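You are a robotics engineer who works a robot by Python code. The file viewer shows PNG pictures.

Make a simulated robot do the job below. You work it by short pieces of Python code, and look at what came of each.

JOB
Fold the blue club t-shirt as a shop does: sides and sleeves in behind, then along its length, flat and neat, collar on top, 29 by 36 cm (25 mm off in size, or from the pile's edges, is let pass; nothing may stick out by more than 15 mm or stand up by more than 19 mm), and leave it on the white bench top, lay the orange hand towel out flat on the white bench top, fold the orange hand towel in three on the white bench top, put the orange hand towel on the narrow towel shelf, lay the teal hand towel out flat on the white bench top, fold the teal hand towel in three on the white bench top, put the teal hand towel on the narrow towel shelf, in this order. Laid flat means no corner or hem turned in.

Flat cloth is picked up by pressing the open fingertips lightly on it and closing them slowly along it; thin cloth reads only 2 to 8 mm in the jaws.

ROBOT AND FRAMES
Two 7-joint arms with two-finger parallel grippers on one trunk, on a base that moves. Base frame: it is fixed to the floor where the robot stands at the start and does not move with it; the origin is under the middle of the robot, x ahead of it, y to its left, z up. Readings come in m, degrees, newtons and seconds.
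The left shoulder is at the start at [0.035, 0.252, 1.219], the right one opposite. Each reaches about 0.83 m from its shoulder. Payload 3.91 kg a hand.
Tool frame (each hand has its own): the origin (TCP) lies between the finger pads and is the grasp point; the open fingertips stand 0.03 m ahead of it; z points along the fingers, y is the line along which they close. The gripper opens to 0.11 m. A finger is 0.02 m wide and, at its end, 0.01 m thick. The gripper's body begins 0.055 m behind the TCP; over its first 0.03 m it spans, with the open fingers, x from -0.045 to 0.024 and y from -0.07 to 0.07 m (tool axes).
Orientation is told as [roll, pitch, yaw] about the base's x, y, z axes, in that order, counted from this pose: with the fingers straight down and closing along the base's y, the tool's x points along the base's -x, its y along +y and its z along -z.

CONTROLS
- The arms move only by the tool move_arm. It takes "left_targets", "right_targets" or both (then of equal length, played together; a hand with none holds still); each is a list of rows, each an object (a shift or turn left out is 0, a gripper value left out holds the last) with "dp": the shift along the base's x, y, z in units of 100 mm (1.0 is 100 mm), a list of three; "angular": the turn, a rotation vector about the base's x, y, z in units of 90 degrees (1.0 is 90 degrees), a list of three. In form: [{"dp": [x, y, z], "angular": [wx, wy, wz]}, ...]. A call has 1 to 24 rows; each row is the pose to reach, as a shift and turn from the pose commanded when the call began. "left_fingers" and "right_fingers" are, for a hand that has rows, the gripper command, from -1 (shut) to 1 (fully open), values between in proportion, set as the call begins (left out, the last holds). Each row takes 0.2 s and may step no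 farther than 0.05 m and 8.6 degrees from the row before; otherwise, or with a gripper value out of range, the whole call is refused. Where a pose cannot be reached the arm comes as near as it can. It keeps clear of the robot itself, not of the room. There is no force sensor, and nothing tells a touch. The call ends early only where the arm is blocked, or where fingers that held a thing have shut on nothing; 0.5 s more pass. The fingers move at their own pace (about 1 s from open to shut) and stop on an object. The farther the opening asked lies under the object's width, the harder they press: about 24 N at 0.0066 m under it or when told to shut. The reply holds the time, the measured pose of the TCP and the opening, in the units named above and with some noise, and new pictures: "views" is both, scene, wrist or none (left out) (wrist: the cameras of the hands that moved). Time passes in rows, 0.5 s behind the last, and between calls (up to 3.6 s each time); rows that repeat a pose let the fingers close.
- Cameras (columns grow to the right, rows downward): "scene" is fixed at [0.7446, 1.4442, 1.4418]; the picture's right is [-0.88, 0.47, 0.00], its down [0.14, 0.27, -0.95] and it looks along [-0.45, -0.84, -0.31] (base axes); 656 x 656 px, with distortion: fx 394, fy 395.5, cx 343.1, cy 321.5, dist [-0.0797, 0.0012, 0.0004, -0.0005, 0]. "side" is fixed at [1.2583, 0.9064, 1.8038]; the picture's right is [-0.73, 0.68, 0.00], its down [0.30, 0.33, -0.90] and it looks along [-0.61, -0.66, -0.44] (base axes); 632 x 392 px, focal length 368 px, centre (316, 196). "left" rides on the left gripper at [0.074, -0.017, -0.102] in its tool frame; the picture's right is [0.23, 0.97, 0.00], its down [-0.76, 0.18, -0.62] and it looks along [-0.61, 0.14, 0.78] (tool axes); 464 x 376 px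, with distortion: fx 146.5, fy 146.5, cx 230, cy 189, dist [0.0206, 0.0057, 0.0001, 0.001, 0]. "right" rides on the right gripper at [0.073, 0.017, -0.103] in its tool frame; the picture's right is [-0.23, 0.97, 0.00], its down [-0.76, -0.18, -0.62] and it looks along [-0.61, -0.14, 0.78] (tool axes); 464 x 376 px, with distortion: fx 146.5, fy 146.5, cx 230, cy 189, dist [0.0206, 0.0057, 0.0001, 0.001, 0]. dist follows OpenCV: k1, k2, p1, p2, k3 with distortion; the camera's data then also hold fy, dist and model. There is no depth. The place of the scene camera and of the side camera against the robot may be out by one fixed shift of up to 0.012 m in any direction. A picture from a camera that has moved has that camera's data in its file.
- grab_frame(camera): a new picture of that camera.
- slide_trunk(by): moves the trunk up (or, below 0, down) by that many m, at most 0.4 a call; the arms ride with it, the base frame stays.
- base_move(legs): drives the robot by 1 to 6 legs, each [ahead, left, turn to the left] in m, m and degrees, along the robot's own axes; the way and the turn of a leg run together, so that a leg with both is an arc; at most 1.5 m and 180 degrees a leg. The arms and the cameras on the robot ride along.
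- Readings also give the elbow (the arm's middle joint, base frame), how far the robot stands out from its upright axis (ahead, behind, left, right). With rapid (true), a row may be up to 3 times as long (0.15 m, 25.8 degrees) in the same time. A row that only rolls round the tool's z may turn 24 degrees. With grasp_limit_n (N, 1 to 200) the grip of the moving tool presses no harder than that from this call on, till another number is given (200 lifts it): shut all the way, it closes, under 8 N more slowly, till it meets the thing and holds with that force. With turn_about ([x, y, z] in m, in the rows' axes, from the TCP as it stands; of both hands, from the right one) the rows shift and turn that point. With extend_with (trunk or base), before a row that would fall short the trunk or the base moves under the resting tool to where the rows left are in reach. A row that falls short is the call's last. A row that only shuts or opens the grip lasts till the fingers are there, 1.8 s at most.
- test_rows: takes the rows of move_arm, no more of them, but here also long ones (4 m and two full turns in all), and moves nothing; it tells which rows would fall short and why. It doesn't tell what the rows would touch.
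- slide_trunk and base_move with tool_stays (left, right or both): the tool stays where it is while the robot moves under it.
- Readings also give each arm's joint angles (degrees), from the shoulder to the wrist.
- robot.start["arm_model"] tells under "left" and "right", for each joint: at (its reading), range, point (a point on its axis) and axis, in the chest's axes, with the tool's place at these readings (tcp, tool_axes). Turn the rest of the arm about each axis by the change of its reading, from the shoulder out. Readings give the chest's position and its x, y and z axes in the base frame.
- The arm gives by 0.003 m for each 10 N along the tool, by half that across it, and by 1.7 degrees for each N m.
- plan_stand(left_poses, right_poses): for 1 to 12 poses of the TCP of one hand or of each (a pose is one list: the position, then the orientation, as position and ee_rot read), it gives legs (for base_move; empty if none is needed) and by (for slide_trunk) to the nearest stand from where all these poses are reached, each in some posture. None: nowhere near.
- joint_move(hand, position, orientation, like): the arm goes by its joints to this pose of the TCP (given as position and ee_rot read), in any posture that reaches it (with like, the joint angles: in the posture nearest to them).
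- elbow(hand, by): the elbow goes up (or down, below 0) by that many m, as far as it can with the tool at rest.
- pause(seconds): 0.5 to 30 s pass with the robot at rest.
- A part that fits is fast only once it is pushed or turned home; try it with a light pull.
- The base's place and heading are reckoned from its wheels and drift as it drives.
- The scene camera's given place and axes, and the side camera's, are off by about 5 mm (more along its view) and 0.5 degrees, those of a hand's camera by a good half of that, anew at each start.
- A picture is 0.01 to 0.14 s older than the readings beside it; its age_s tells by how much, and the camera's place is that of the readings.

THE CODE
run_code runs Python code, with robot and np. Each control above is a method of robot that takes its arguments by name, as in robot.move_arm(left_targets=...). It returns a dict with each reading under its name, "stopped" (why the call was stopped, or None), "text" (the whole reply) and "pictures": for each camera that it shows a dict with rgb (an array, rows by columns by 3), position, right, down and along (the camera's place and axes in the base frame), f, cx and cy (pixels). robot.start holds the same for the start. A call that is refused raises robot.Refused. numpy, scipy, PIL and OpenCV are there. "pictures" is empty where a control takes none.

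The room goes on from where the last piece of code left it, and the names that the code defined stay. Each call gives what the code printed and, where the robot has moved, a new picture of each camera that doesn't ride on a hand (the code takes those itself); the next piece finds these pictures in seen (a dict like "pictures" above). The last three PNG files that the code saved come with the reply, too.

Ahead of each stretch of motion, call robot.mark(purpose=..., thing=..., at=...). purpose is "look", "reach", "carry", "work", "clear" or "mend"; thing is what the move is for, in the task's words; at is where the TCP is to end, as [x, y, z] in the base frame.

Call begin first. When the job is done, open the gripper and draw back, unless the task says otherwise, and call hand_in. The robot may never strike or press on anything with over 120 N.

Request:
begin()

```text
The code runs in /workdir/runs/start0.
clock: 0.0
left_position: [0.469, -0.0752, 0.9978]
left_ee_rot: [-0.2, 0.1, -0.2]
left_grip_width: 0.1099
left_joint angles: [107.4, -1.3, -96.9, 75.0, -87.2, 83.4, -104.2]
left_elbow: [0.3672, 0.215, 1.2212]
right_position: [0.3284, -0.3723, 0.9998]
right_ee_rot: [0.2, 0.1, 0.3]
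right_grip_width: 0.1099
right_joint angles: [-11.7, 110.5, 13.0, 131.3, 93.5, -65.8, 47.5]
right_elbow: [0.1181, -0.5609, 1.3139]
trunk travel left (down, up): [-0.474, 0.041]
robot x, y, heading: [0.002, -0.0016, -0.1]
stands out: [0.52, 0.28, 0.31, 0.64]
chest position: [0.0156, -0.0001, 1.225]
chest axes: [[0.959, 0.0, -0.2835], [0.0, 1.0, 0.0], [0.2835, 0.0, 0.959]]
at 0 s; pictures: scene, side
```

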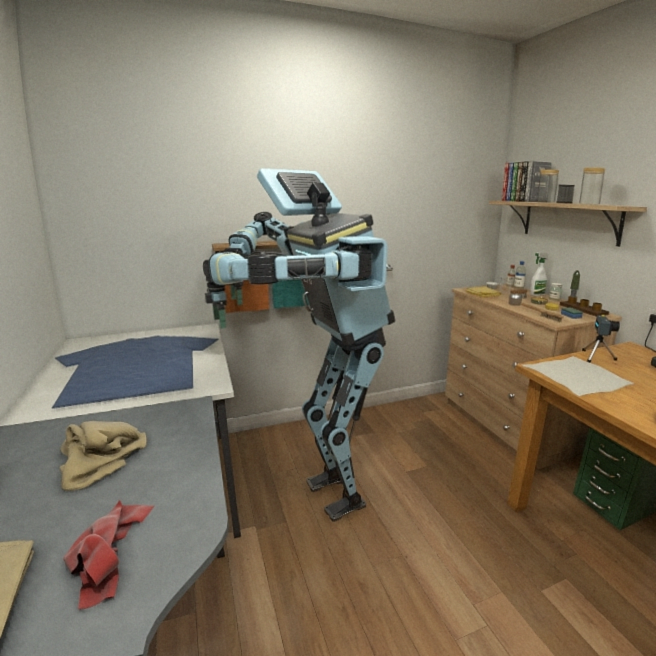

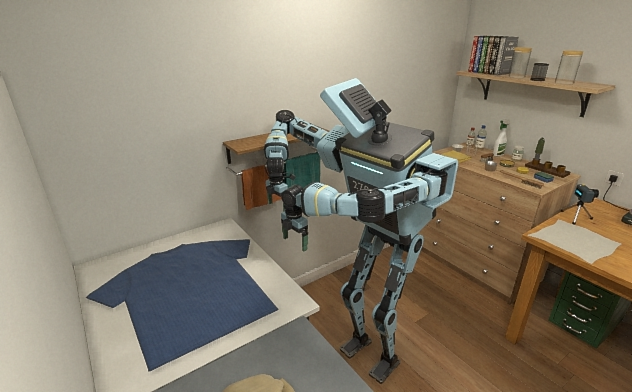

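```python
import numpy as np, cv2
from PIL import Image
print(robot.start.keys())
for k,v in robot.start.items():
    if k not in('pictures',): print(k, v)
for k,v in robot.start['pictures'].items():
    print(k,{a:b for a,b in v.items() if a!='rgb'})
P={}
for c in ['left','right','scene','side']:
    r=robot.grab_frame(camera=c)
    P[c]=r['pictures'][c]
    print(c,{a:b for a,b in P[c].items() if a!='rgb'})
def save(img,name,s=1,crop=None):
    if crop: img=img[crop[1]:crop[3],crop[0]:crop[2]]
    img=cv2.resize(img,None,fx=s,fy=s,interpolation=cv2.INTER_CUBIC)
    Image.fromarray(img).save(name)
save(np.hstack([P['left']['rgb'],P['right']['rgb']]),'a.png',2)
save(P['side']['rgb'],'b.png',3,(40,100,400,392))
save(P['scene']['rgb'],'c.png',3,(0,200,400,500))
```

```text
dict_keys(['stopped', 'text', 'clock', 'left_position', 'left_ee_rot', 'left_grip_width', 'left_joint angles', 'left_elbow', 'right_position', 'right_ee_rot', 'right_grip_width', 'right_joint angles', 'right_elbow', 'trunk travel left (down, up)', 'robot x, y, heading', 'stands out', 'chest position', 'chest axes', 'pictures', 'arm_model'])
stopped None
text clock: 0.0
left_position: [0.469, -0.0752, 0.9978]
left_ee_rot: [-0.2, 0.1, -0.2]
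left_grip_width: 0.1099
left_joint angles: [107.4, -1.3, -96.9, 75.0, -87.2, 83.4, -104.2]
left_elbow: [0.3672, 0.215, 1.2212]
right_position: [0.3284, -0.3723, 0.9998]
right_ee_rot: [0.2, 0.1, 0.3]
right_grip_width: 0.1099
right_joint angles: [-11.7, 110.5, 13.0, 131.3, 93.5, -65.8, 47.5]
right_elbow: [0.1181, -0.5609, 1.3139]
trunk travel left (down, up): [-0.474, 0.041]
robot x, y, heading: [0.002, -0.0016, -0.1]
stands out: [0.52, 0.28, 0.31, 0.64]
chest position: [0.0156, -0.0001, 1.225]
chest axes: [[0.959, 0.0, -0.2835], [0.0, 1.0, 0.0], [0.2835, 0.0, 0.959]]
clock 0.0
left_position [0.469, -0.0752, 0.9978]
left_ee_rot [-0.2, 0.1, -0.2]
left_grip_width 0.1099
left_joint angles [107.4, -1.3, -96.9, 75.0, -87.2, 83.4, -104.2]
left_elbow [0.3672, 0.215, 1.2212]
right_position [0.3284, -0.3723, 0.9998]
right_ee_rot [0.2, 0.1, 0.3]
right_grip_width 0.1099
right_joint angles [-11.7, 110.5, 13.0, 131.3, 93.5, -65.8, 47.5]
right_elbow [0.1181, -0.5609, 1.3139]
trunk travel left (down, up) [-0.474, 0.041]
robot x, y, heading [0.002, -0.0016, -0.1]
stands out [0.52, 0.28, 0.31, 0.64]
chest position [0.0156, -0.0001, 1.225]
chest axes [[0.959, 0.0, -0.2835], [0.0, 1.0, 0.0], [0.2835, 0.0, 0.959]]
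arm_model {'left': {'at': [107.38, -1.3, -96.94, 74.98, -87.18, 83.37, -104.16], 'range': [[-66.0, 170.0], [-23.0, 147.0], [-147.0, 147.0], [2.0, 144.0], [-164.0, 164.0], [-115.0, 115.0], [-172.0, 172.0]], 'point': [[0.02, 0.182, 0.0], [0.02, 0.252, 0.0], [0.1153, 0.2497, 0.0298], [0.338, 0.2147, 0.0957], [0.3912, 0.1269, 0.1013], [0.4458, -0.0745, 0.0929], [0.4613, -0.0747, 0.0401]], 'axis': [[0.0, -1.0, 0.0], [-0.2987, 0.0, 0.9544], [-0.9541, 0.0227, -0.2986], [0.2991, 0.1207, -0.9466], [-0.2614, 0.9644, 0.0404], [0.9313, 0.241, 0.273], [-0.2821, 0.0031, 0.9594]], 'slides': [False, False, False, False, False, False, False], 'tcp': [0.4994, -0.0751, -0.0894], 'tool_axes': [[-0.9594, 0.0038, -0.2821], [0.0045, 1.0, -0.0019], [0.2821, -0.0031, -0.9594]]}, 'right': {'at': [-11.66, 110.49, 13.01, 131.31, 93.46, -65.79, 47.55], 'range': [[-66.0, 170.0], [-23.0, 147.0], [-147.0, 147.0], [2.0, 144.0], [-164.0, 164.0], [-115.0, 115.0], [-172.0, 172.0]], 'point': [[0.02, -0.182, 0.0], [0.02, -0.252, 0.0], [0.0271, -0.3455, 0.0342], [0.0734, -0.5614, 0.1144], [0.1638, -0.5143, 0.1008], [0.3105, -0.3728, 0.055], [0.326, -0.3726, 0.0022]], 'axis': [[0.0, -1.0, 0.0], [-0.9794, 0.0, 0.2021], [0.0707, -0.9368, 0.3428], [-0.0361, 0.341, 0.9394], [0.7021, 0.6776, -0.219], [0.712, -0.671, 0.2067], [0.2817, 0.0033, -0.9595]], 'slides': [False, False, False, False, False, False, False], 'tcp': [0.364, -0.3722, -0.1273], 'tool_axes': [[-0.9595, -0.0053, -0.2817], [-0.006, 1.0, 0.0016], [0.2817, 0.0033, -0.9595]]}}
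scene {'position': array([0.7446, 1.4442, 1.4418]), 'right': array([-0.8836,  0.4682,  0.    ]), 'down': array([ 0.143 ,  0.2699, -0.9522]), 'along': array([-0.4458, -0.8414, -0.3054]), 'f': 394.0, 'cx': 343.1, 'cy': 321.5, 'fy': 395.5, 'dist': array([-0.0797,  0.0012,  0.0004, -0.0005,  0.    ]), 'model': 'radial', 'age_s': 0.036}
right {'position': array([ 0.2557, -0.3549,  1.1028]), 'right': array([0.2233, 0.9747, 0.0031]), 'down': array([ 0.7638, -0.177 ,  0.6207]), 'along': array([ 0.6056, -0.1362, -0.784 ]), 'f': 146.5, 'cx': 230.0, 'cy': 189.0, 'fy': 146.5, 'dist': array([0.0206, 0.0057, 0.0001, 0.001 , 0.    ]), 'model': 'radial', 'age_s': 0.016}
left {'position': array([ 0.3966, -0.0933,  1.1001]), 'right': array([-0.2223,  0.975 , -0.0021]), 'down': array([0.7637, 0.1754, 0.6214]), 'along': array([ 0.6061,  0.1365, -0.7836]), 'f': 146.5, 'cx': 230.0, 'cy': 189.0, 'fy': 146.5, 'dist': array([0.0206, 0.0057, 0.0001, 0.001 , 0.    ]), 'model': 'radial', 'age_s': 0.048}
side {'position': array([1.2583, 0.9064, 1.8038]), 'right': array([-0.7334,  0.6797,  0.    ]), 'down': array([ 0.3022,  0.3261, -0.8957]), 'along': array([-0.6089, -0.657 , -0.4446]), 'f': 367.6, 'cx': 316.0, 'cy': 196.0, 'age_s': 0.018}
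left {'position': array([ 0.3966, -0.0933,  1.1001]), 'right': array([-0.2223,  0.975 , -0.0021]), 'down': array([0.7637, 0.1754, 0.6214]), 'along': array([ 0.6061,  0.1365, -0.7836]), 'f': 146.5, 'cx': 230.0, 'cy': 189.0, 'fy': 146.5, 'dist': array([0.0206, 0.0057, 0.0001, 0.001 , 0.    ]), 'model': 'radial', 'age_s': 0.048}
right {'position': array([ 0.2557, -0.3549,  1.1028]), 'right': array([0.2233, 0.9747, 0.0031]), 'down': array([ 0.7638, -0.177 ,  0.6207]), 'along': array([ 0.6056, -0.1362, -0.784 ]), 'f': 146.5, 'cx': 230.0, 'cy': 189.0, 'fy': 146.5, 'dist': array([0.0206, 0.0057, 0.0001, 0.001 , 0.    ]), 'model': 'radial', 'age_s': 0.016}
scene {'position': array([0.7446, 1.4442, 1.4418]), 'right': array([-0.8836,  0.4682,  0.    ]), 'down': array([ 0.143 ,  0.2699, -0.9522]), 'along': array([-0.4458, -0.8414, -0.3054]), 'f': 394.0, 'cx': 343.1, 'cy': 321.5, 'fy': 395.5, 'dist': array([-0.0797,  0.0012,  0.0004, -0.0005,  0.    ]), 'model': 'radial', 'age_s': 0.036}
side {'position': array([1.2583, 0.9064, 1.8038]), 'right': array([-0.7334,  0.6797,  0.    ]), 'down': array([ 0.3022,  0.3261, -0.8957]), 'along': array([-0.6089, -0.657 , -0.4446]), 'f': 367.6, 'cx': 316.0, 'cy': 196.0, 'age_s': 0.018}
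at 0 s; pictures: a.png, b.png, c.png
```

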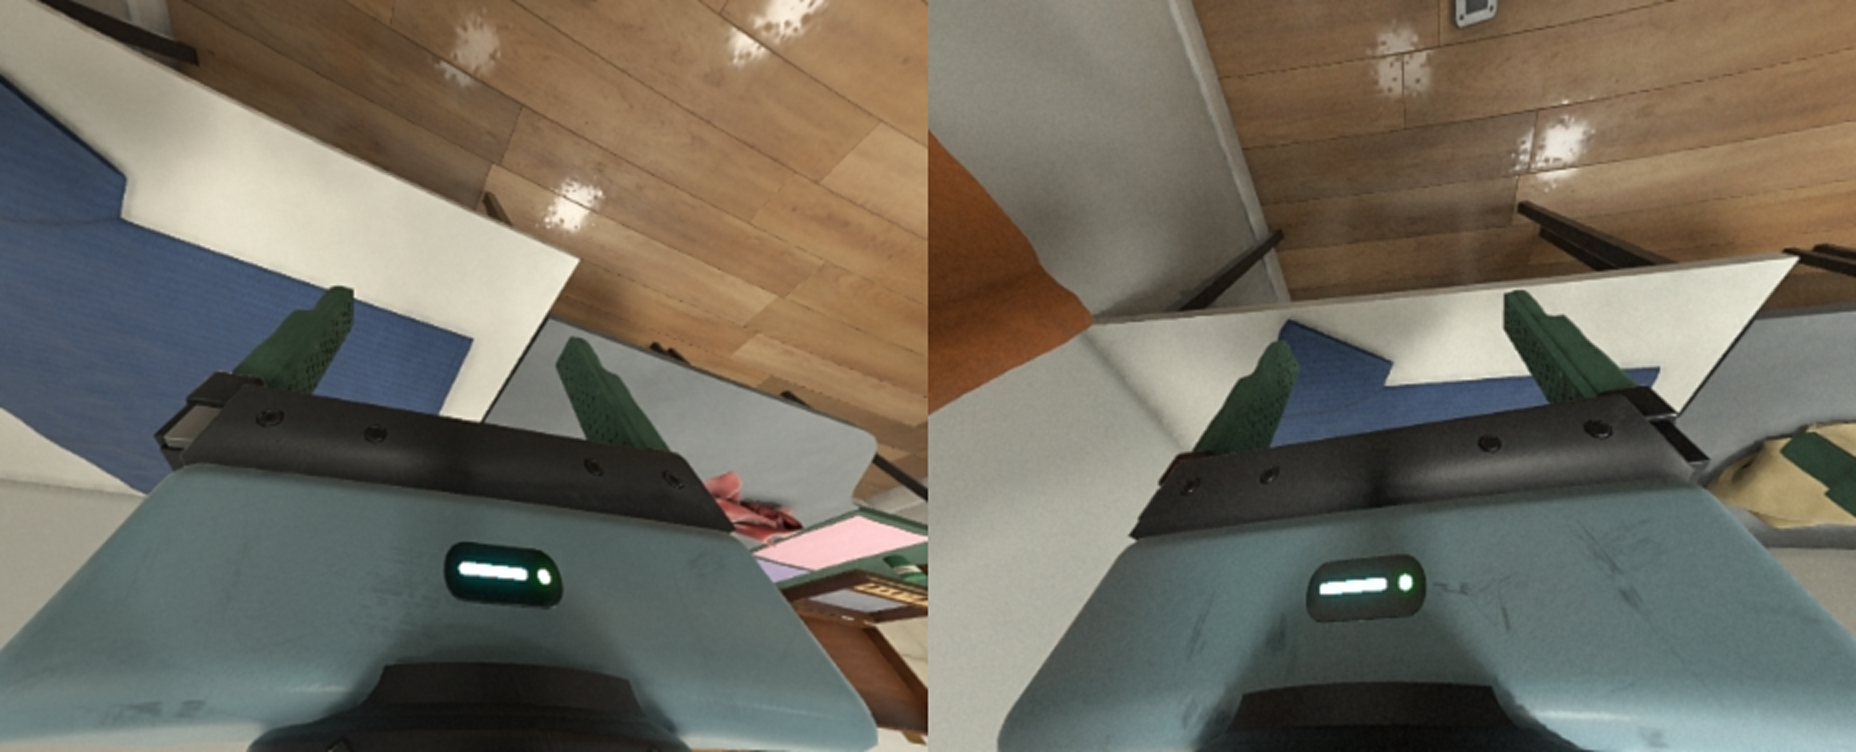

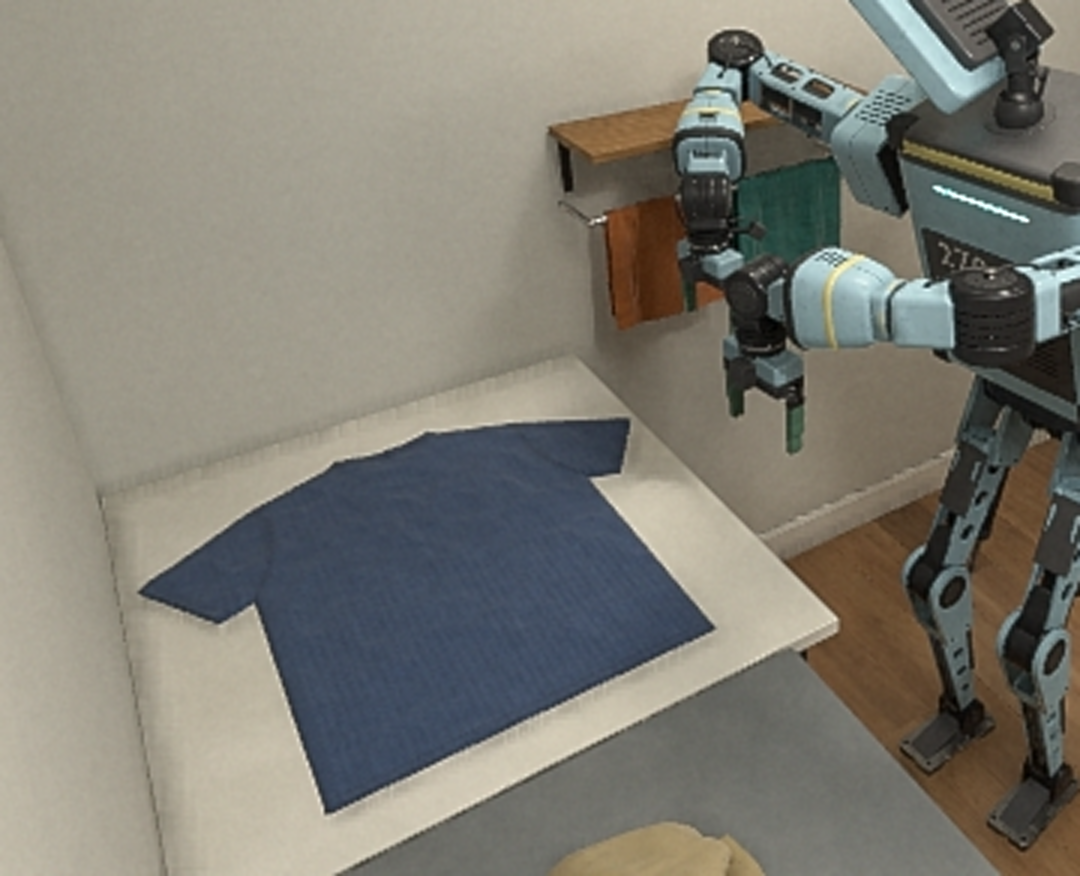

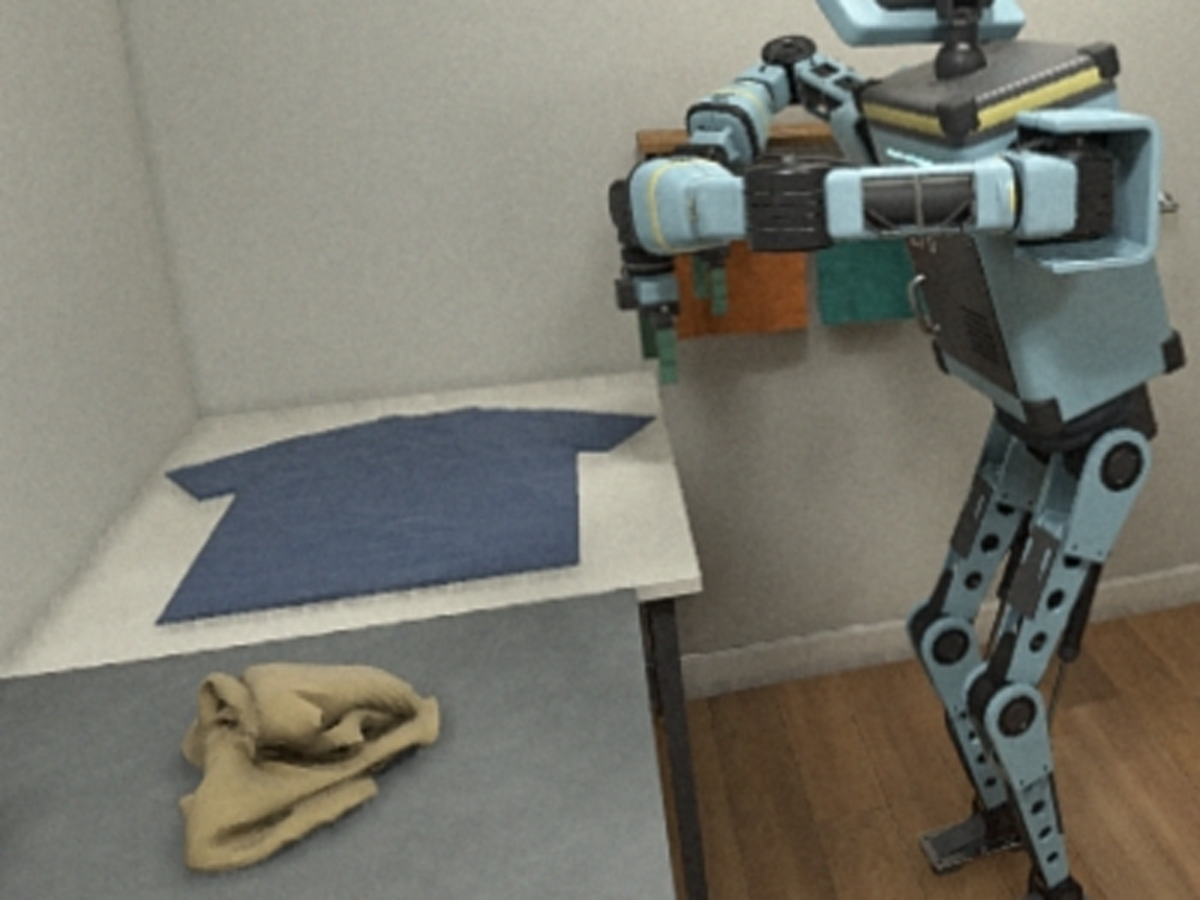

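```python
def K(c):
    return np.array([[c['f'],0,c['cx']],[0,c.get('fy',c['f']),c['cy']],[0,0,1.]]), np.array(c.get('dist',np.zeros(5)),float)
def Rm(c):
    R=np.array([c['right'],c['down'],c['along']],float)
    U,S,Vt=np.linalg.svd(R); return U@Vt
def ray(c,uv):
    k,d=K(c)
    p=cv2.undistortPointsIter(np.array([[uv]],float),k,d,None,None,(cv2.TERM_CRITERIA_COUNT|cv2.TERM_CRITERIA_EPS,100,1e-9))[0,0]
    v=Rm(c).T@np.array([p[0],p[1],1.]); return np.array(c['position'],float), v/np.linalg.norm(v)
def onz(c,uv,z):
    o,v=ray(c,uv); return o+v*(z-o[2])/v[2]
def onp(c,uv,ax,val):
    o,v=ray(c,uv); return o+v*(val-o[ax])/v[ax]
def proj(c,X):
    X=np.atleast_2d(np.array(X,float)); k,d=K(c)
    Y=(X-np.array(c['position']))@Rm(c).T
    x=Y[:,0]/Y[:,2]; y=Y[:,1]/Y[:,2]; r2=x*x+y*y
    f=1+d[0]*r2+d[1]*r2**2+d[4]*r2**3
    xd=x*f+2*d[2]*x*y+d[3]*(r2+2*x*x); yd=y*f+d[2]*(r2+2*y*y)+2*d[3]*x*y
    uv=np.stack([k[0,0]*xd+k[0,2],k[1,1]*yd+k[1,2]],1)
    uv[Y[:,2]<=0.01]=-1e4
    return uv
def tri(obs):
    A=np.zeros((3,3));b=np.zeros(3)
    rs=[ray(c,uv) for c,uv in obs]
    for o,v in rs:
        M=np.eye(3)-np.outer(v,v);A+=M;b+=M@o
    X=np.linalg.solve(A,b)
    return X,[round(float(np.linalg.norm(np.cross(X-o,v))),4) for o,v in rs]
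np.set_printoptions(precision=4,suppress=True,linewidth=160)
sd=lambda u,v:((u+.5)/3-.5+40,(v+.5)/3-.5+100)
sc=lambda u,v:((u+.5)/3-.5,(v+.5)/3-.5+200)
lf=lambda u,v:((u+.5)/2-.5,(v+.5)/2-.5)
rt=lambda u,v:((u-928+.5)/2-.5,(v+.5)/2-.5)
S,D,L,R=P['scene'],P['side'],P['left'],P['right']
pts={
'hem near':[(S,sc(579,563)),(D,sd(715,628)),(L,lf(473,339)),(R,rt(1660,367))],
'hem far':[(S,sc(156,624)),(D,sd(328,813))],
'pit near':[(S,sc(578,453)),(D,sd(588,477)),(L,lf(122,217)),(R,rt(1385,386))],
'sleeve near low':[(S,sc(610,451)),(D,sd(621,473)),(L,lf(127,178)),(R,rt(1393,362))],
'sleeve near tip':[(S,sc(655,416)),(D,sd(630,418)),(R,rt(1289,320))],
'pit far':[(S,sc(235,494)),(D,sd(257,602))],
'sleeve far low':[(S,sc(200,501)),(D,sd(218,624))],
'sleeve far tip':[(S,sc(164,474)),(D,sd(138,593))],
'neck far':[(S,sc(389,416)),(D,sd(334,463))],
'neck near':[(S,sc(475,407)),(D,sd(428,433))],
'bench near corner':[(S,sc(701,579)),(D,sd(838,620)),(L,lf(579,260)),(R,rt(1797,256))],
'bench wall corner':[(S,sc(655,372)),(D,sd(574,355))],
'bench far corner':[(S,sc(201,417)),(D,sd(103,497))],
'shelf front left':[(S,sc(640,138)),(D,sd(593,155))],
'orange low':[(S,sc(807,329))],
}
for k,o in pts.items():
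    if len(o)>1: print(k,*tri(o))
```

```text
hem near [ 0.6108 -0.0223  0.7388] [0.0143, 0.0037, 0.0095, 0.0081]
hem far [ 1.1036 -0.067   0.7539] [0.0055, 0.0055]
pit near [ 0.5546 -0.432   0.7362] [0.0158, 0.0051, 0.0109, 0.0044]
sleeve near low [ 0.5099 -0.4066  0.739 ] [0.0141, 0.0056, 0.0079, 0.0031]
sleeve near tip [ 0.4141 -0.5271  0.7425] [0.0146, 0.0077, 0.008]
pit far [ 1.0524 -0.4536  0.7602] [0.0084, 0.0084]
sleeve far low [ 1.1012 -0.4532  0.7563] [0.0057, 0.0057]
sleeve far tip [ 1.1642 -0.5798  0.7635] [0.0065, 0.0065]
neck far [ 0.8452 -0.7215  0.7544] [0.0024, 0.0024]
neck near [ 0.7037 -0.6826  0.763 ] [0.0061, 0.0061]
bench near corner [0.4761 0.0749 0.7329] [0.0139, 0.0041, 0.0068, 0.0082]
bench wall corner [ 0.3798 -0.7576  0.7555] [0.006, 0.006]
bench far corner [ 1.1463 -0.8542  0.763 ] [0.0063, 0.0063]
shelf front left [ 0.4005 -0.574   1.2118] [0.0022, 0.0022]
at 0 s; pictures: none, as the robot has not moved
```

```python
import datetime; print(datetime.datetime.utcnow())
def avg(c,n=6):
    fs=[robot.grab_frame(camera=c)['pictures'][c] for i in range(n)]
    o=dict(fs[-1]); o['rgb']=np.mean([f['rgb'].astype(float) for f in fs],0).round().astype(np.uint8)
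    for k in('position','right','down','along'): o[k]=np.mean([f[k] for f in fs],0)
    return o
P0={c:avg(c) for c in ['left','right','scene','side']}
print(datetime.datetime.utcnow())
def gam(im,g=0.7): return (255*(im/255.)**g).astype(np.uint8)
save(gam(P0['side']['rgb']),'a.png',6,(70,200,330,392))
save(gam(P0['side']['rgb']),'b.png',7,(210,100,350,260))
save(gam(P0['scene']['rgb']),'c.png',6,(190,220,410,345))
```

```text
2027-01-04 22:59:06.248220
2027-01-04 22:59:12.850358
at 0 s; pictures: a.png, b.png, c.png
```

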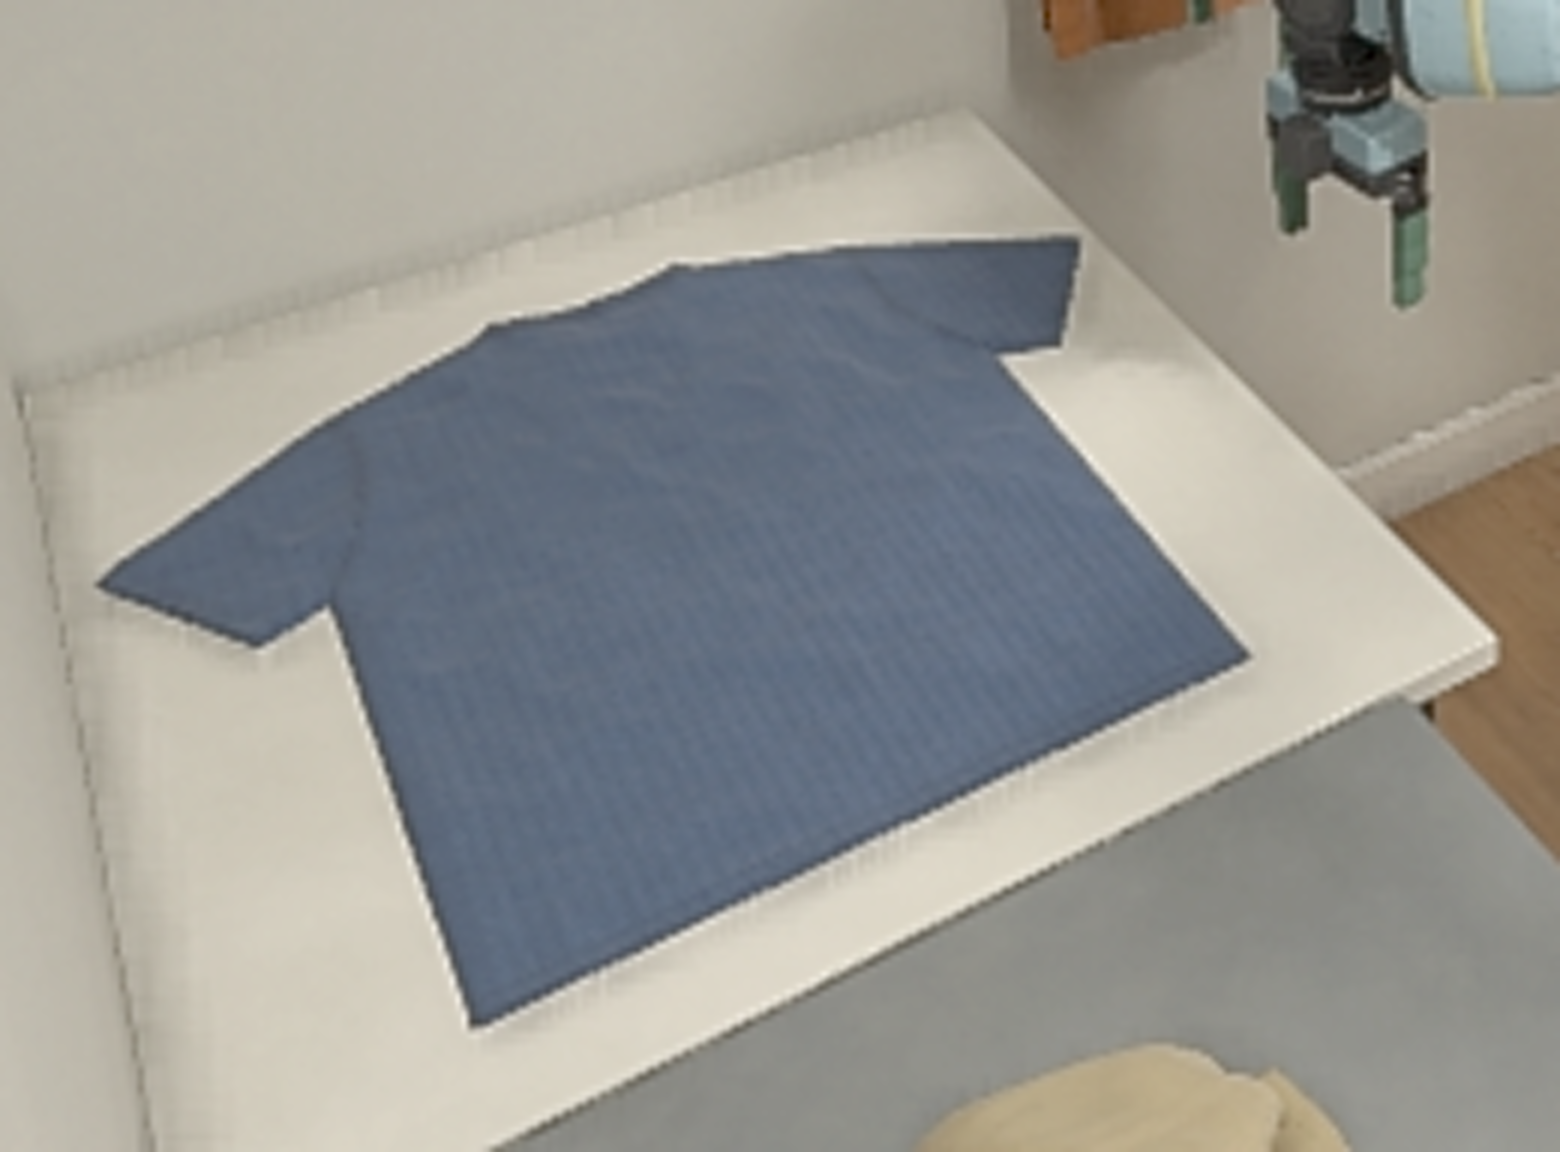

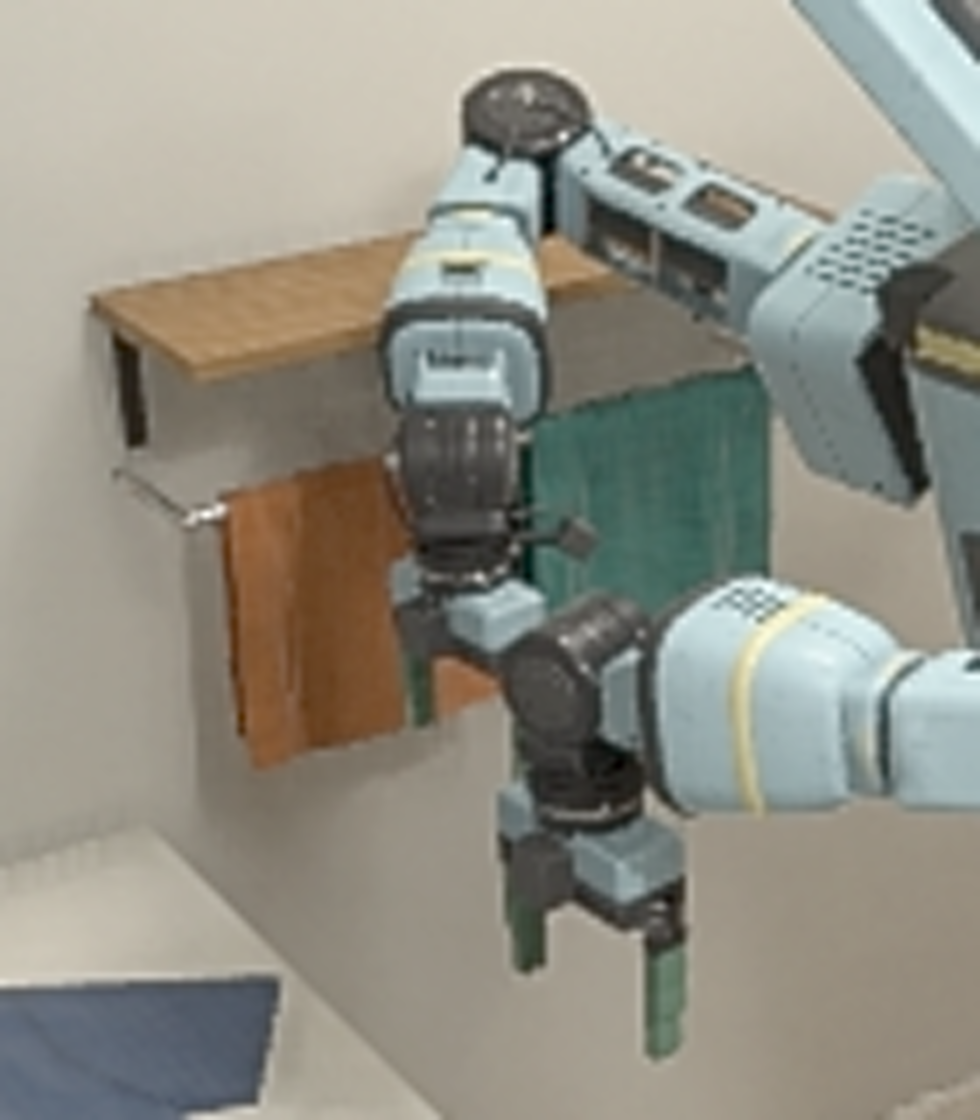

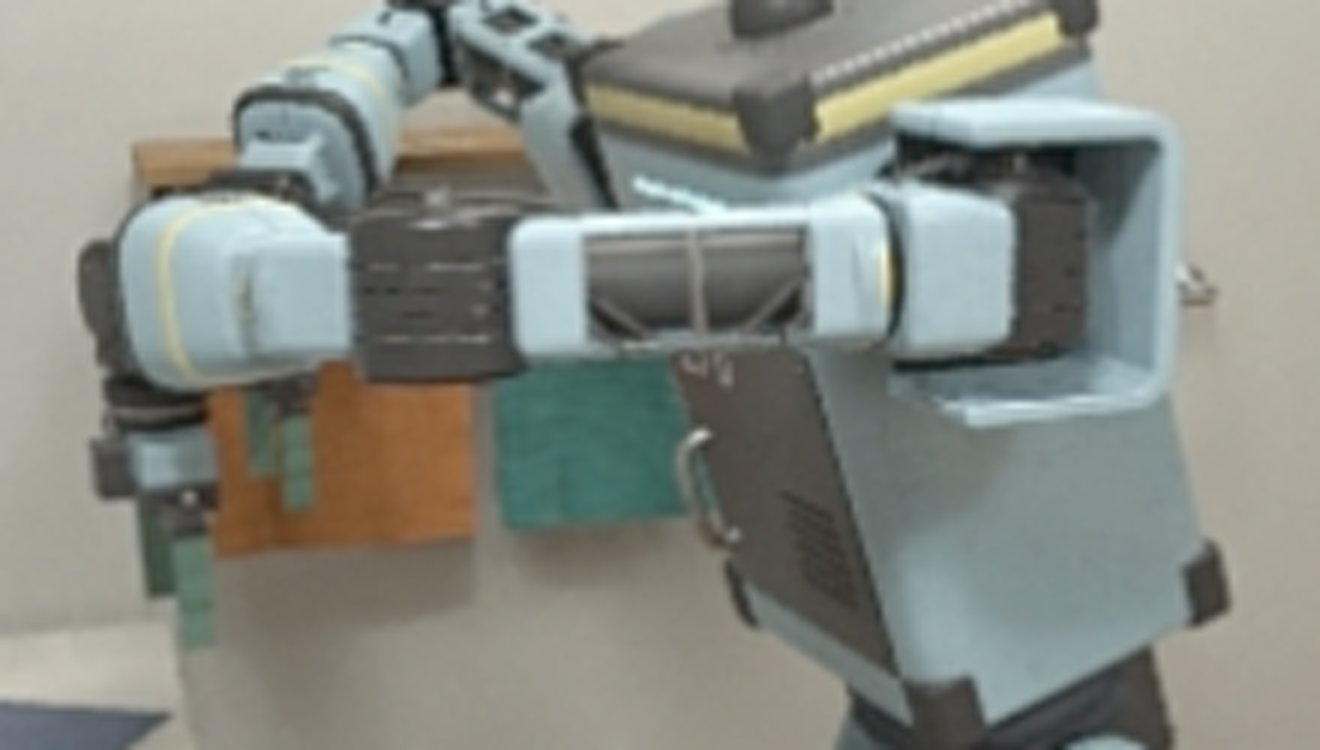

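```python
from scipy.optimize import least_squares
from scipy.spatial.transform import Rotation as Rot
def cp(u,v,s,x0,y0): return ((u+.5)/s-.5+x0,(v+.5)/s-.5+y0)
a6=lambda u,v:cp(u,v,6,70,200)
b7=lambda u,v:cp(u,v,7,210,100)
c6=lambda u,v:cp(u,v,6,190,220)
obs={
'hemN':{'scene':sc(579,563),'side':a6(1251,656),'left':lf(473,339),'right':rt(1660,367)},
'hemF':{'scene':sc(156,624),'side':a6(472,1029)},
'pitN':{'scene':sc(578,453),'side':a6(997,355),'left':lf(122,217),'right':rt(1385,386)},
'slN':{'scene':sc(610,451),'side':a6(1061,346),'left':lf(127,178),'right':rt(1393,362)},
'tipN':{'scene':sc(655,416),'side':a6(1081,236),'right':rt(1289,320)},
'pitF':{'scene':sc(235,494),'side':a6(329,604)},
'slF':{'scene':sc(200,501),'side':a6(259,649)},
'tipF':{'scene':sc(164,474),'side':a6(95,585)},
'neckF':{'scene':sc(389,416),'side':a6(489,324)},
'neckN':{'scene':sc(475,407),'side':a6(677,263)},
'B0':{'scene':sc(701,579),'side':a6(1497,638),'left':lf(579,260),'right':rt(1797,256)},
'B1':{'scene':sc(655,372),'side':a6(969,108)},
'B2':{'scene':sc(201,417),'side':a6(22,395)},
}
known=[('side',b7(665,1055),[0.469,-0.0752+0.06,0.968]),('side',b7(529,968),[0.469,-0.0752-0.06,0.968]),
('scene',c6(198,645),[0.469,-0.0752+0.06,0.968]),('scene',c6(160,596),[0.469,-0.0752-0.06,0.968]),
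('scene',c6(299,509),[0.3284,-0.3723+0.06,0.970]),('scene',c6(264,476),[0.3284,-0.3723-0.06,0.970]),('side',b7(422,724),[0.3284,-0.3723-0.06,0.970])]
def adj(c,p):
    o=dict(c); Rr=Rot.from_rotvec(p[3:6]).as_matrix()
    o['position']=np.array(c['position'])+p[:3]
    for k in('right','down','along'): o[k]=Rr@np.array(c[k])
    return o
cn=['scene','side','left','right']; names=list(obs)
X0=np.array([onz(P0['side'],obs[n]['side'],0.745)[:2] for n in names])
def res(x):
    cams={c:adj(P0[c],x[6*i:6*i+6]) for i,c in enumerate(cn)}
    zb=x[24]; XY=x[25:].reshape(-1,2); r=[]
    for n,xy in zip(names,XY):
        for c,uv in obs[n].items():
            r+=list((proj(cams[c],[*xy,zb+(0 if n[0]=='B' else 0.003)])[0]-uv)/0.5)
    for c,uv,X in known: r+=list((proj(cams[c],X)[0]-uv)/1.0)
    for i,c in enumerate(cn):
        r+=list(x[6*i:6*i+3]/(0.009 if i<2 else 0.003))+list(x[6*i+3:6*i+6]/np.radians(0.45 if i<2 else 0.3))
    return np.array(r)
s=least_squares(res,np.r_[np.zeros(24),0.745,X0.ravel()])
print(s.cost, s.x[24]); print(s.x[:24].reshape(4,6)*[1,1,1,57.3,57.3,57.3])
CAL={c:s.x[6*i:6*i+6] for i,c in enumerate(cn)}
pt=dict(zip(names,s.x[25:].reshape(-1,2)))
for n in names: print(n,pt[n])
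print(np.round(res(s.x),1))
e=pt['B0']-pt['B1'];print('edge ang',np.degrees(np.arctan2(e[1],e[0]))-90)
e=pt['B2']-pt['B1'];print('wall ang',np.degrees(np.arctan2(e[1],e[0])))
e=pt['hemF']-pt['hemN'];print('hem ang',np.degrees(np.arctan2(e[1],e[0])),np.linalg.norm(e))
e=pt['tipF']-pt['tipN'];print('tip ang',np.degrees(np.arctan2(e[1],e[0])),np.linalg.norm(e))
print('len',np.linalg.norm((pt['hemF']+pt['hemN']-pt['neckF']-pt['neckN'])/2))
```

```text
18.616122975839026 0.7364415613083558
[[-0.0075 -0.0007  0.0072  0.215   0.2692 -0.3678]
 [-0.0044 -0.0058 -0.0007  0.0137 -0.0091  0.0057]
 [-0.001   0.0022  0.0034  0.0094 -0.0561  0.2271]
 [-0.0007 -0.0029 -0.0007 -0.1031  0.2126 -0.3904]]
hemN [ 0.6036 -0.0248]
hemF [ 1.0943 -0.0904]
pitN [ 0.5457 -0.432 ]
slN [ 0.5034 -0.4092]
tipN [ 0.4029 -0.5319]
pitF [ 1.0411 -0.4952]
slF [ 1.0887 -0.4842]
tipF [ 1.1541 -0.6281]
neckF [ 0.8276 -0.7577]
neckN [ 0.6804 -0.7345]
B0 [0.4697 0.0717]
B1 [ 0.3502 -0.8029]
B2 [ 1.1366 -0.9145]
[ 0.5  1.1  0.1  0.2  0.3  0.4 -0.9 -0.4 -0.7  0.   0.4 -0.4  0.6 -1.   0.9 -0.1 -0.4  0.9  0.  -0.3 -1.2  0.5 -0.4  0.   0.2 -0.7  0.1  0.   0.5  1.3 -0.5
  0.9 -0.4 -0.1  0.6 -0.9 -0.3  0.9 -0.1  0.1  0.1 -0.1  0.7  0.3 -0.5  0.3 -1.6  0.1  1.2 -1.1  0.8  0.2 -0.6  0.4 -0.4 -1.7 -0.4  0.1  0.3 -0.3  0.4  0.5
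 -0.  -0.2  0.1  0.1 -0.2  0.3  0.1 -0.3 -0.4 -0.6  0.  -0.4  0.3  0.4  0.3  0.1  0.4 -0.3  0.1 -0.7  0.  -0.6 -0.8 -0.1  0.8  0.5  0.6 -0.8 -0.5 -0.6 -0.1
  0.  -0.   0.  -0.3  0.7  1.1  0.  -0.2  0.8 -0.2 -1.  -0.2 -0.3  0.7 -1.3]
edge ang -7.780016876367611
wall ang -8.082172408235392
hem ang -7.612902137672073 0.4950902800447888
tip ang -7.296643073287727 0.7572959490505051
len 0.694964537349438
at 0 s; pictures: none, as the robot has not moved
```

```python
TH=np.radians(-7.8); ZB=0.736
Q=np.array([[np.cos(TH),-np.sin(TH),0],[np.sin(TH),np.cos(TH),0],[0,0,1]])  # room->base
def W(p): return Q@np.array(p,float)
def U(p): 
    p=np.array(p,float)
    if len(p)==2: p=np.r_[p,ZB]
    return Q.T@p
for n in names: print(n,U(pt[n]))
def fx(c,name): return adj(c,CAL[name])
def top(c,u0=0.40,u1=1.30,v0=-0.80,v1=0.20,z=None,res=0.001,grid=0.05,g=0.75):
    # picture: up = +u (away from robot), left = +v
    z=ZB+0.003 if z is None else z
    us=np.arange(u1,u0,-res); vs=np.arange(v1,v0,-res)
    UU,VV=np.meshgrid(us,vs,indexing='ij')
    X=np.stack([UU.ravel(),VV.ravel(),np.full(UU.size,z)],1)@Q.T
    uv=proj(c,X).reshape(len(us),len(vs),2).astype(np.float32)
    im=gam(cv2.remap(c['rgb'],uv[...,0],uv[...,1],cv2.INTER_CUBIC),g).copy()
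    if grid:
        ov=im.copy()
        for u in np.arange(np.ceil(u0/grid)*grid,u1,grid):
            y=int(round((u1-u)/res)); cv2.line(ov,(0,y),(im.shape[1],y),(255,255,0),1); cv2.putText(im,'%.2f'%u,(2,y-2),0,0.4,(255,0,0),1);cv2.putText(ov,'%.2f'%u,(2,y-2),0,0.4,(255,0,0),1)
        for v in np.arange(np.ceil(v0/grid)*grid,v1,grid):
            x=int(round((v1-v)/res)); cv2.line(ov,(x,0),(x,im.shape[0]),(255,255,0),1); cv2.putText(im,'%.2f'%v,(x+2,12),0,0.4,(255,0,0),1);cv2.putText(ov,'%.2f'%v,(x+2,12),0,0.4,(255,0,0),1)
        im=cv2.addWeighted(im,0.75,ov,0.25,0)
    return im
Sc,Sd,Lc,Rc=[fx(P0[c],c) for c in cn]
save(top(Sd),'a.png')
def tu(o): X,r=tri(o); return U(X),r
print('shelf front corner',tu([(Sc,c6(136,160)),(Sd,b7(196,368))]))
vw=U(pt['B1'])[1]
def onv(c,uv,v):
    o,d=ray(c,uv); o=Q.T@o; d=Q.T@d; return o+d*(v-o[1])/d[1]
def onu(c,uv,u):
    o,d=ray(c,uv); o=Q.T@o; d=Q.T@d; return o+d*(u-o[0])/d[0]
for v in(-0.75,-0.76,-0.78): print('shelf back',onv(Sd,b7(90,298),v),onv(Sc,c6(134,143),v),'rail mount',onv(Sd,b7(120,472),v))
print('orange low L',tu([(Sd,b7(260,768)),(Rc,rt(1093,322))]))
for v in(-0.62,-0.65,-0.68):
    print(v,'rail end',onv(Sd,b7(188,522),v),'orange top',onv(Sd,b7(228,498),v),'low',onv(Sd,b7(260,768),v),onv(Sc,c6(474,536),v),'teal',onv(Sc,c6(505,528),v),onv(Sd,b7(768,372),v),'rail far',onv(Sc,c6(1212,297),v))
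print('robot',U([0,0,0]))
```

```text
hemN [0.6014 0.0573 0.736 ]
hemF [1.0965 0.0589 0.736 ]
pitN [ 0.5993 -0.354   0.736 ]
slN [ 0.5543 -0.3371  0.736 ]
tipN [ 0.4714 -0.4723  0.736 ]
pitF [ 1.0987 -0.3493  0.736 ]
slF [ 1.1443 -0.332   0.736 ]
tipF [ 1.2287 -0.4657  0.736 ]
neckF [ 0.9228 -0.6383  0.736 ]
neckN [ 0.7738 -0.6353  0.736 ]
B0 [0.4556 0.1347 0.736 ]
B1 [ 0.4559 -0.7479  0.736 ]
B2 [ 1.2502 -0.7518  0.736 ]
shelf front corner (array([ 0.4588, -0.5421,  1.2027]), [0.0031, 0.0031])
shelf back [ 0.4539 -0.75    1.1938] [ 0.4498 -0.75    1.1964] rail mount [ 0.4463 -0.75    1.0509]
shelf back [ 0.4502 -0.76    1.1904] [ 0.4494 -0.76    1.1953] rail mount [ 0.4426 -0.76    1.0467]
shelf back [ 0.4429 -0.78    1.1837] [ 0.4487 -0.78    1.1931] rail mount [ 0.4351 -0.78    1.0384]
orange low L (array([ 0.41  , -0.6188,  0.8366]), [0.0018, 0.0018])
-0.62 rail end [ 0.4469 -0.62    1.0538] orange top [ 0.4135 -0.62    1.0652] low [ 0.4085 -0.62    0.8339] [ 0.1776 -0.62    0.8324] teal [ 0.1478 -0.62    0.8374] [-0.0827 -0.62    1.0627] rail far [-0.5913 -0.62    1.0142]
-0.65 rail end [ 0.4349 -0.65    1.0405] orange top [ 0.4009 -0.65    1.052 ] low [ 0.3958 -0.65    0.8167] [ 0.1726 -0.65    0.8238] teal [ 0.1424 -0.65    0.8289] [-0.1041 -0.65    1.0495] rail far [-0.607  -0.65    1.0082]
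-0.68 rail end [ 0.4229 -0.68    1.0271] orange top [ 0.3883 -0.68    1.0389] low [ 0.3831 -0.68    0.7994] [ 0.1676 -0.68    0.8152] teal [ 0.137  -0.68    0.8203] [-0.1255 -0.68    1.0363] rail far [-0.6227 -0.68    1.0021]
robot [0. 0. 0.]
at 0 s; pictures: a.png
```

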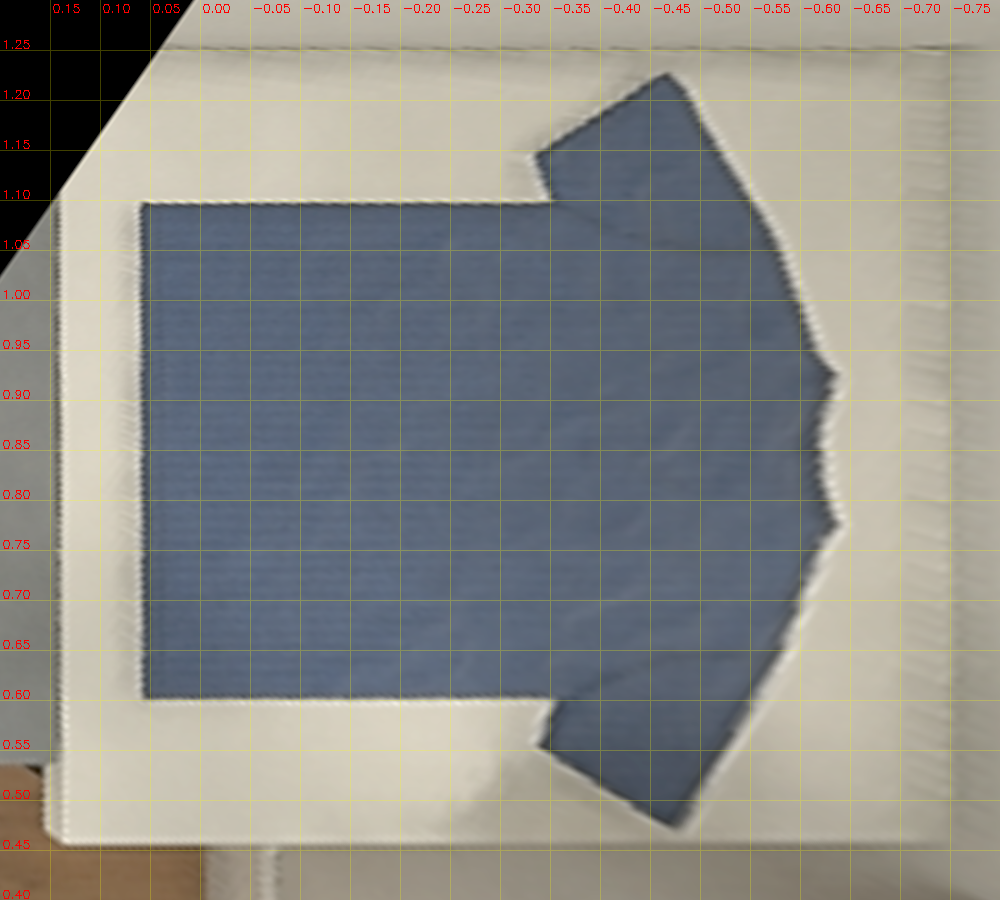

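```python
R0=np.array([[-1,0,0],[0,1,0],[0,0,-1.]])
def Rof(rpy): return Rot.from_euler('xyz',rpy,degrees=True).as_matrix()@R0
def rpyof(Rt): return Rot.from_matrix(Rt@R0.T).as_euler('xyz',degrees=True)
def Rz(a): return Rot.from_euler('z',a,degrees=True).as_matrix()
def Ry(a): return Rot.from_euler('y',a,degrees=True).as_matrix()
def Rx(a): return Rot.from_euler('x',a,degrees=True).as_matrix()
def ori(yaw=0,fwd=0,left=0):
    # room-frame tool orientation: yaw about vertical, then fingers leaned toward +u by fwd, toward +v by left
    return Rx(left)@Ry(-fwd)@Rz(yaw)@R0
def pose(p,Rr): return list(W(p))+list(rpyof(Q@Rr))
for fwd in(0,20,35,50):
  for ut in(1.08,1.14,1.21):
    Rr=ori(0,fwd); 
    tipL=np.array([1.085,0.045,ZB]); tipR=np.array([ut,-0.46,ZB])
    try:
        r=robot.plan_stand(left_poses=[pose(tipL-0.03*Rr[:,2],Rr)],right_poses=[pose(tipR-0.03*Rr[:,2],Rr)])
        print(fwd,ut,r['text'] if isinstance(r,dict) else r)
    except Exception as e: print(fwd,ut,e)
```

```text
0 1.08 legs: [[0.45, -0.3, 0.0]]
by: -0.1
0 1.14 legs: [[0.45, -0.3, 0.0]]
by: -0.1
0 1.21 legs: None
by: None
20 1.08 legs: [[0.45, -0.3, 0.0]]
by: -0.1
20 1.14 legs: [[0.45, -0.3, 0.0]]
by: -0.1
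20 1.21 legs: [[0.45, -0.3, 0.0]]
by: -0.1
35 1.08 legs: [[0.45, -0.3, 0.0]]
by: -0.1
35 1.14 legs: [[0.45, -0.3, 0.0]]
by: -0.1
35 1.21 legs: [[0.45, -0.3, 0.0]]
by: -0.1
50 1.08 legs: [[0.3, -0.225, 0.0]]
by: -0.3
50 1.14 legs: [[0.3, -0.225, 0.0]]
by: -0.3
50 1.21 legs: [[0.45, -0.3, 0.0]]
by: -0.1
at 0 s; pictures: scene, side
```

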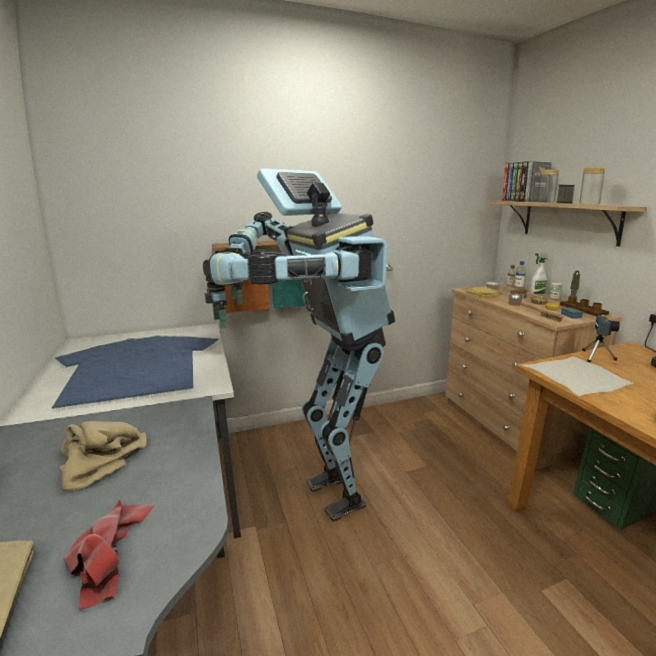

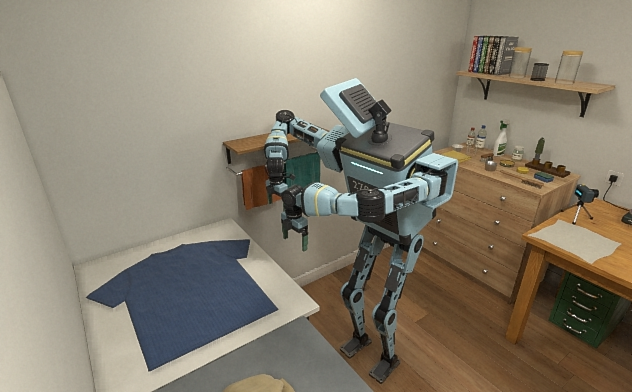

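```python
save(gam(P0['side']['rgb']),'a.png',4,(300,60,480,392))
save(gam(P0['scene']['rgb']),'b.png',4,(180,160,420,550))
```

```text
at 0 s; pictures: a.png, b.png
```

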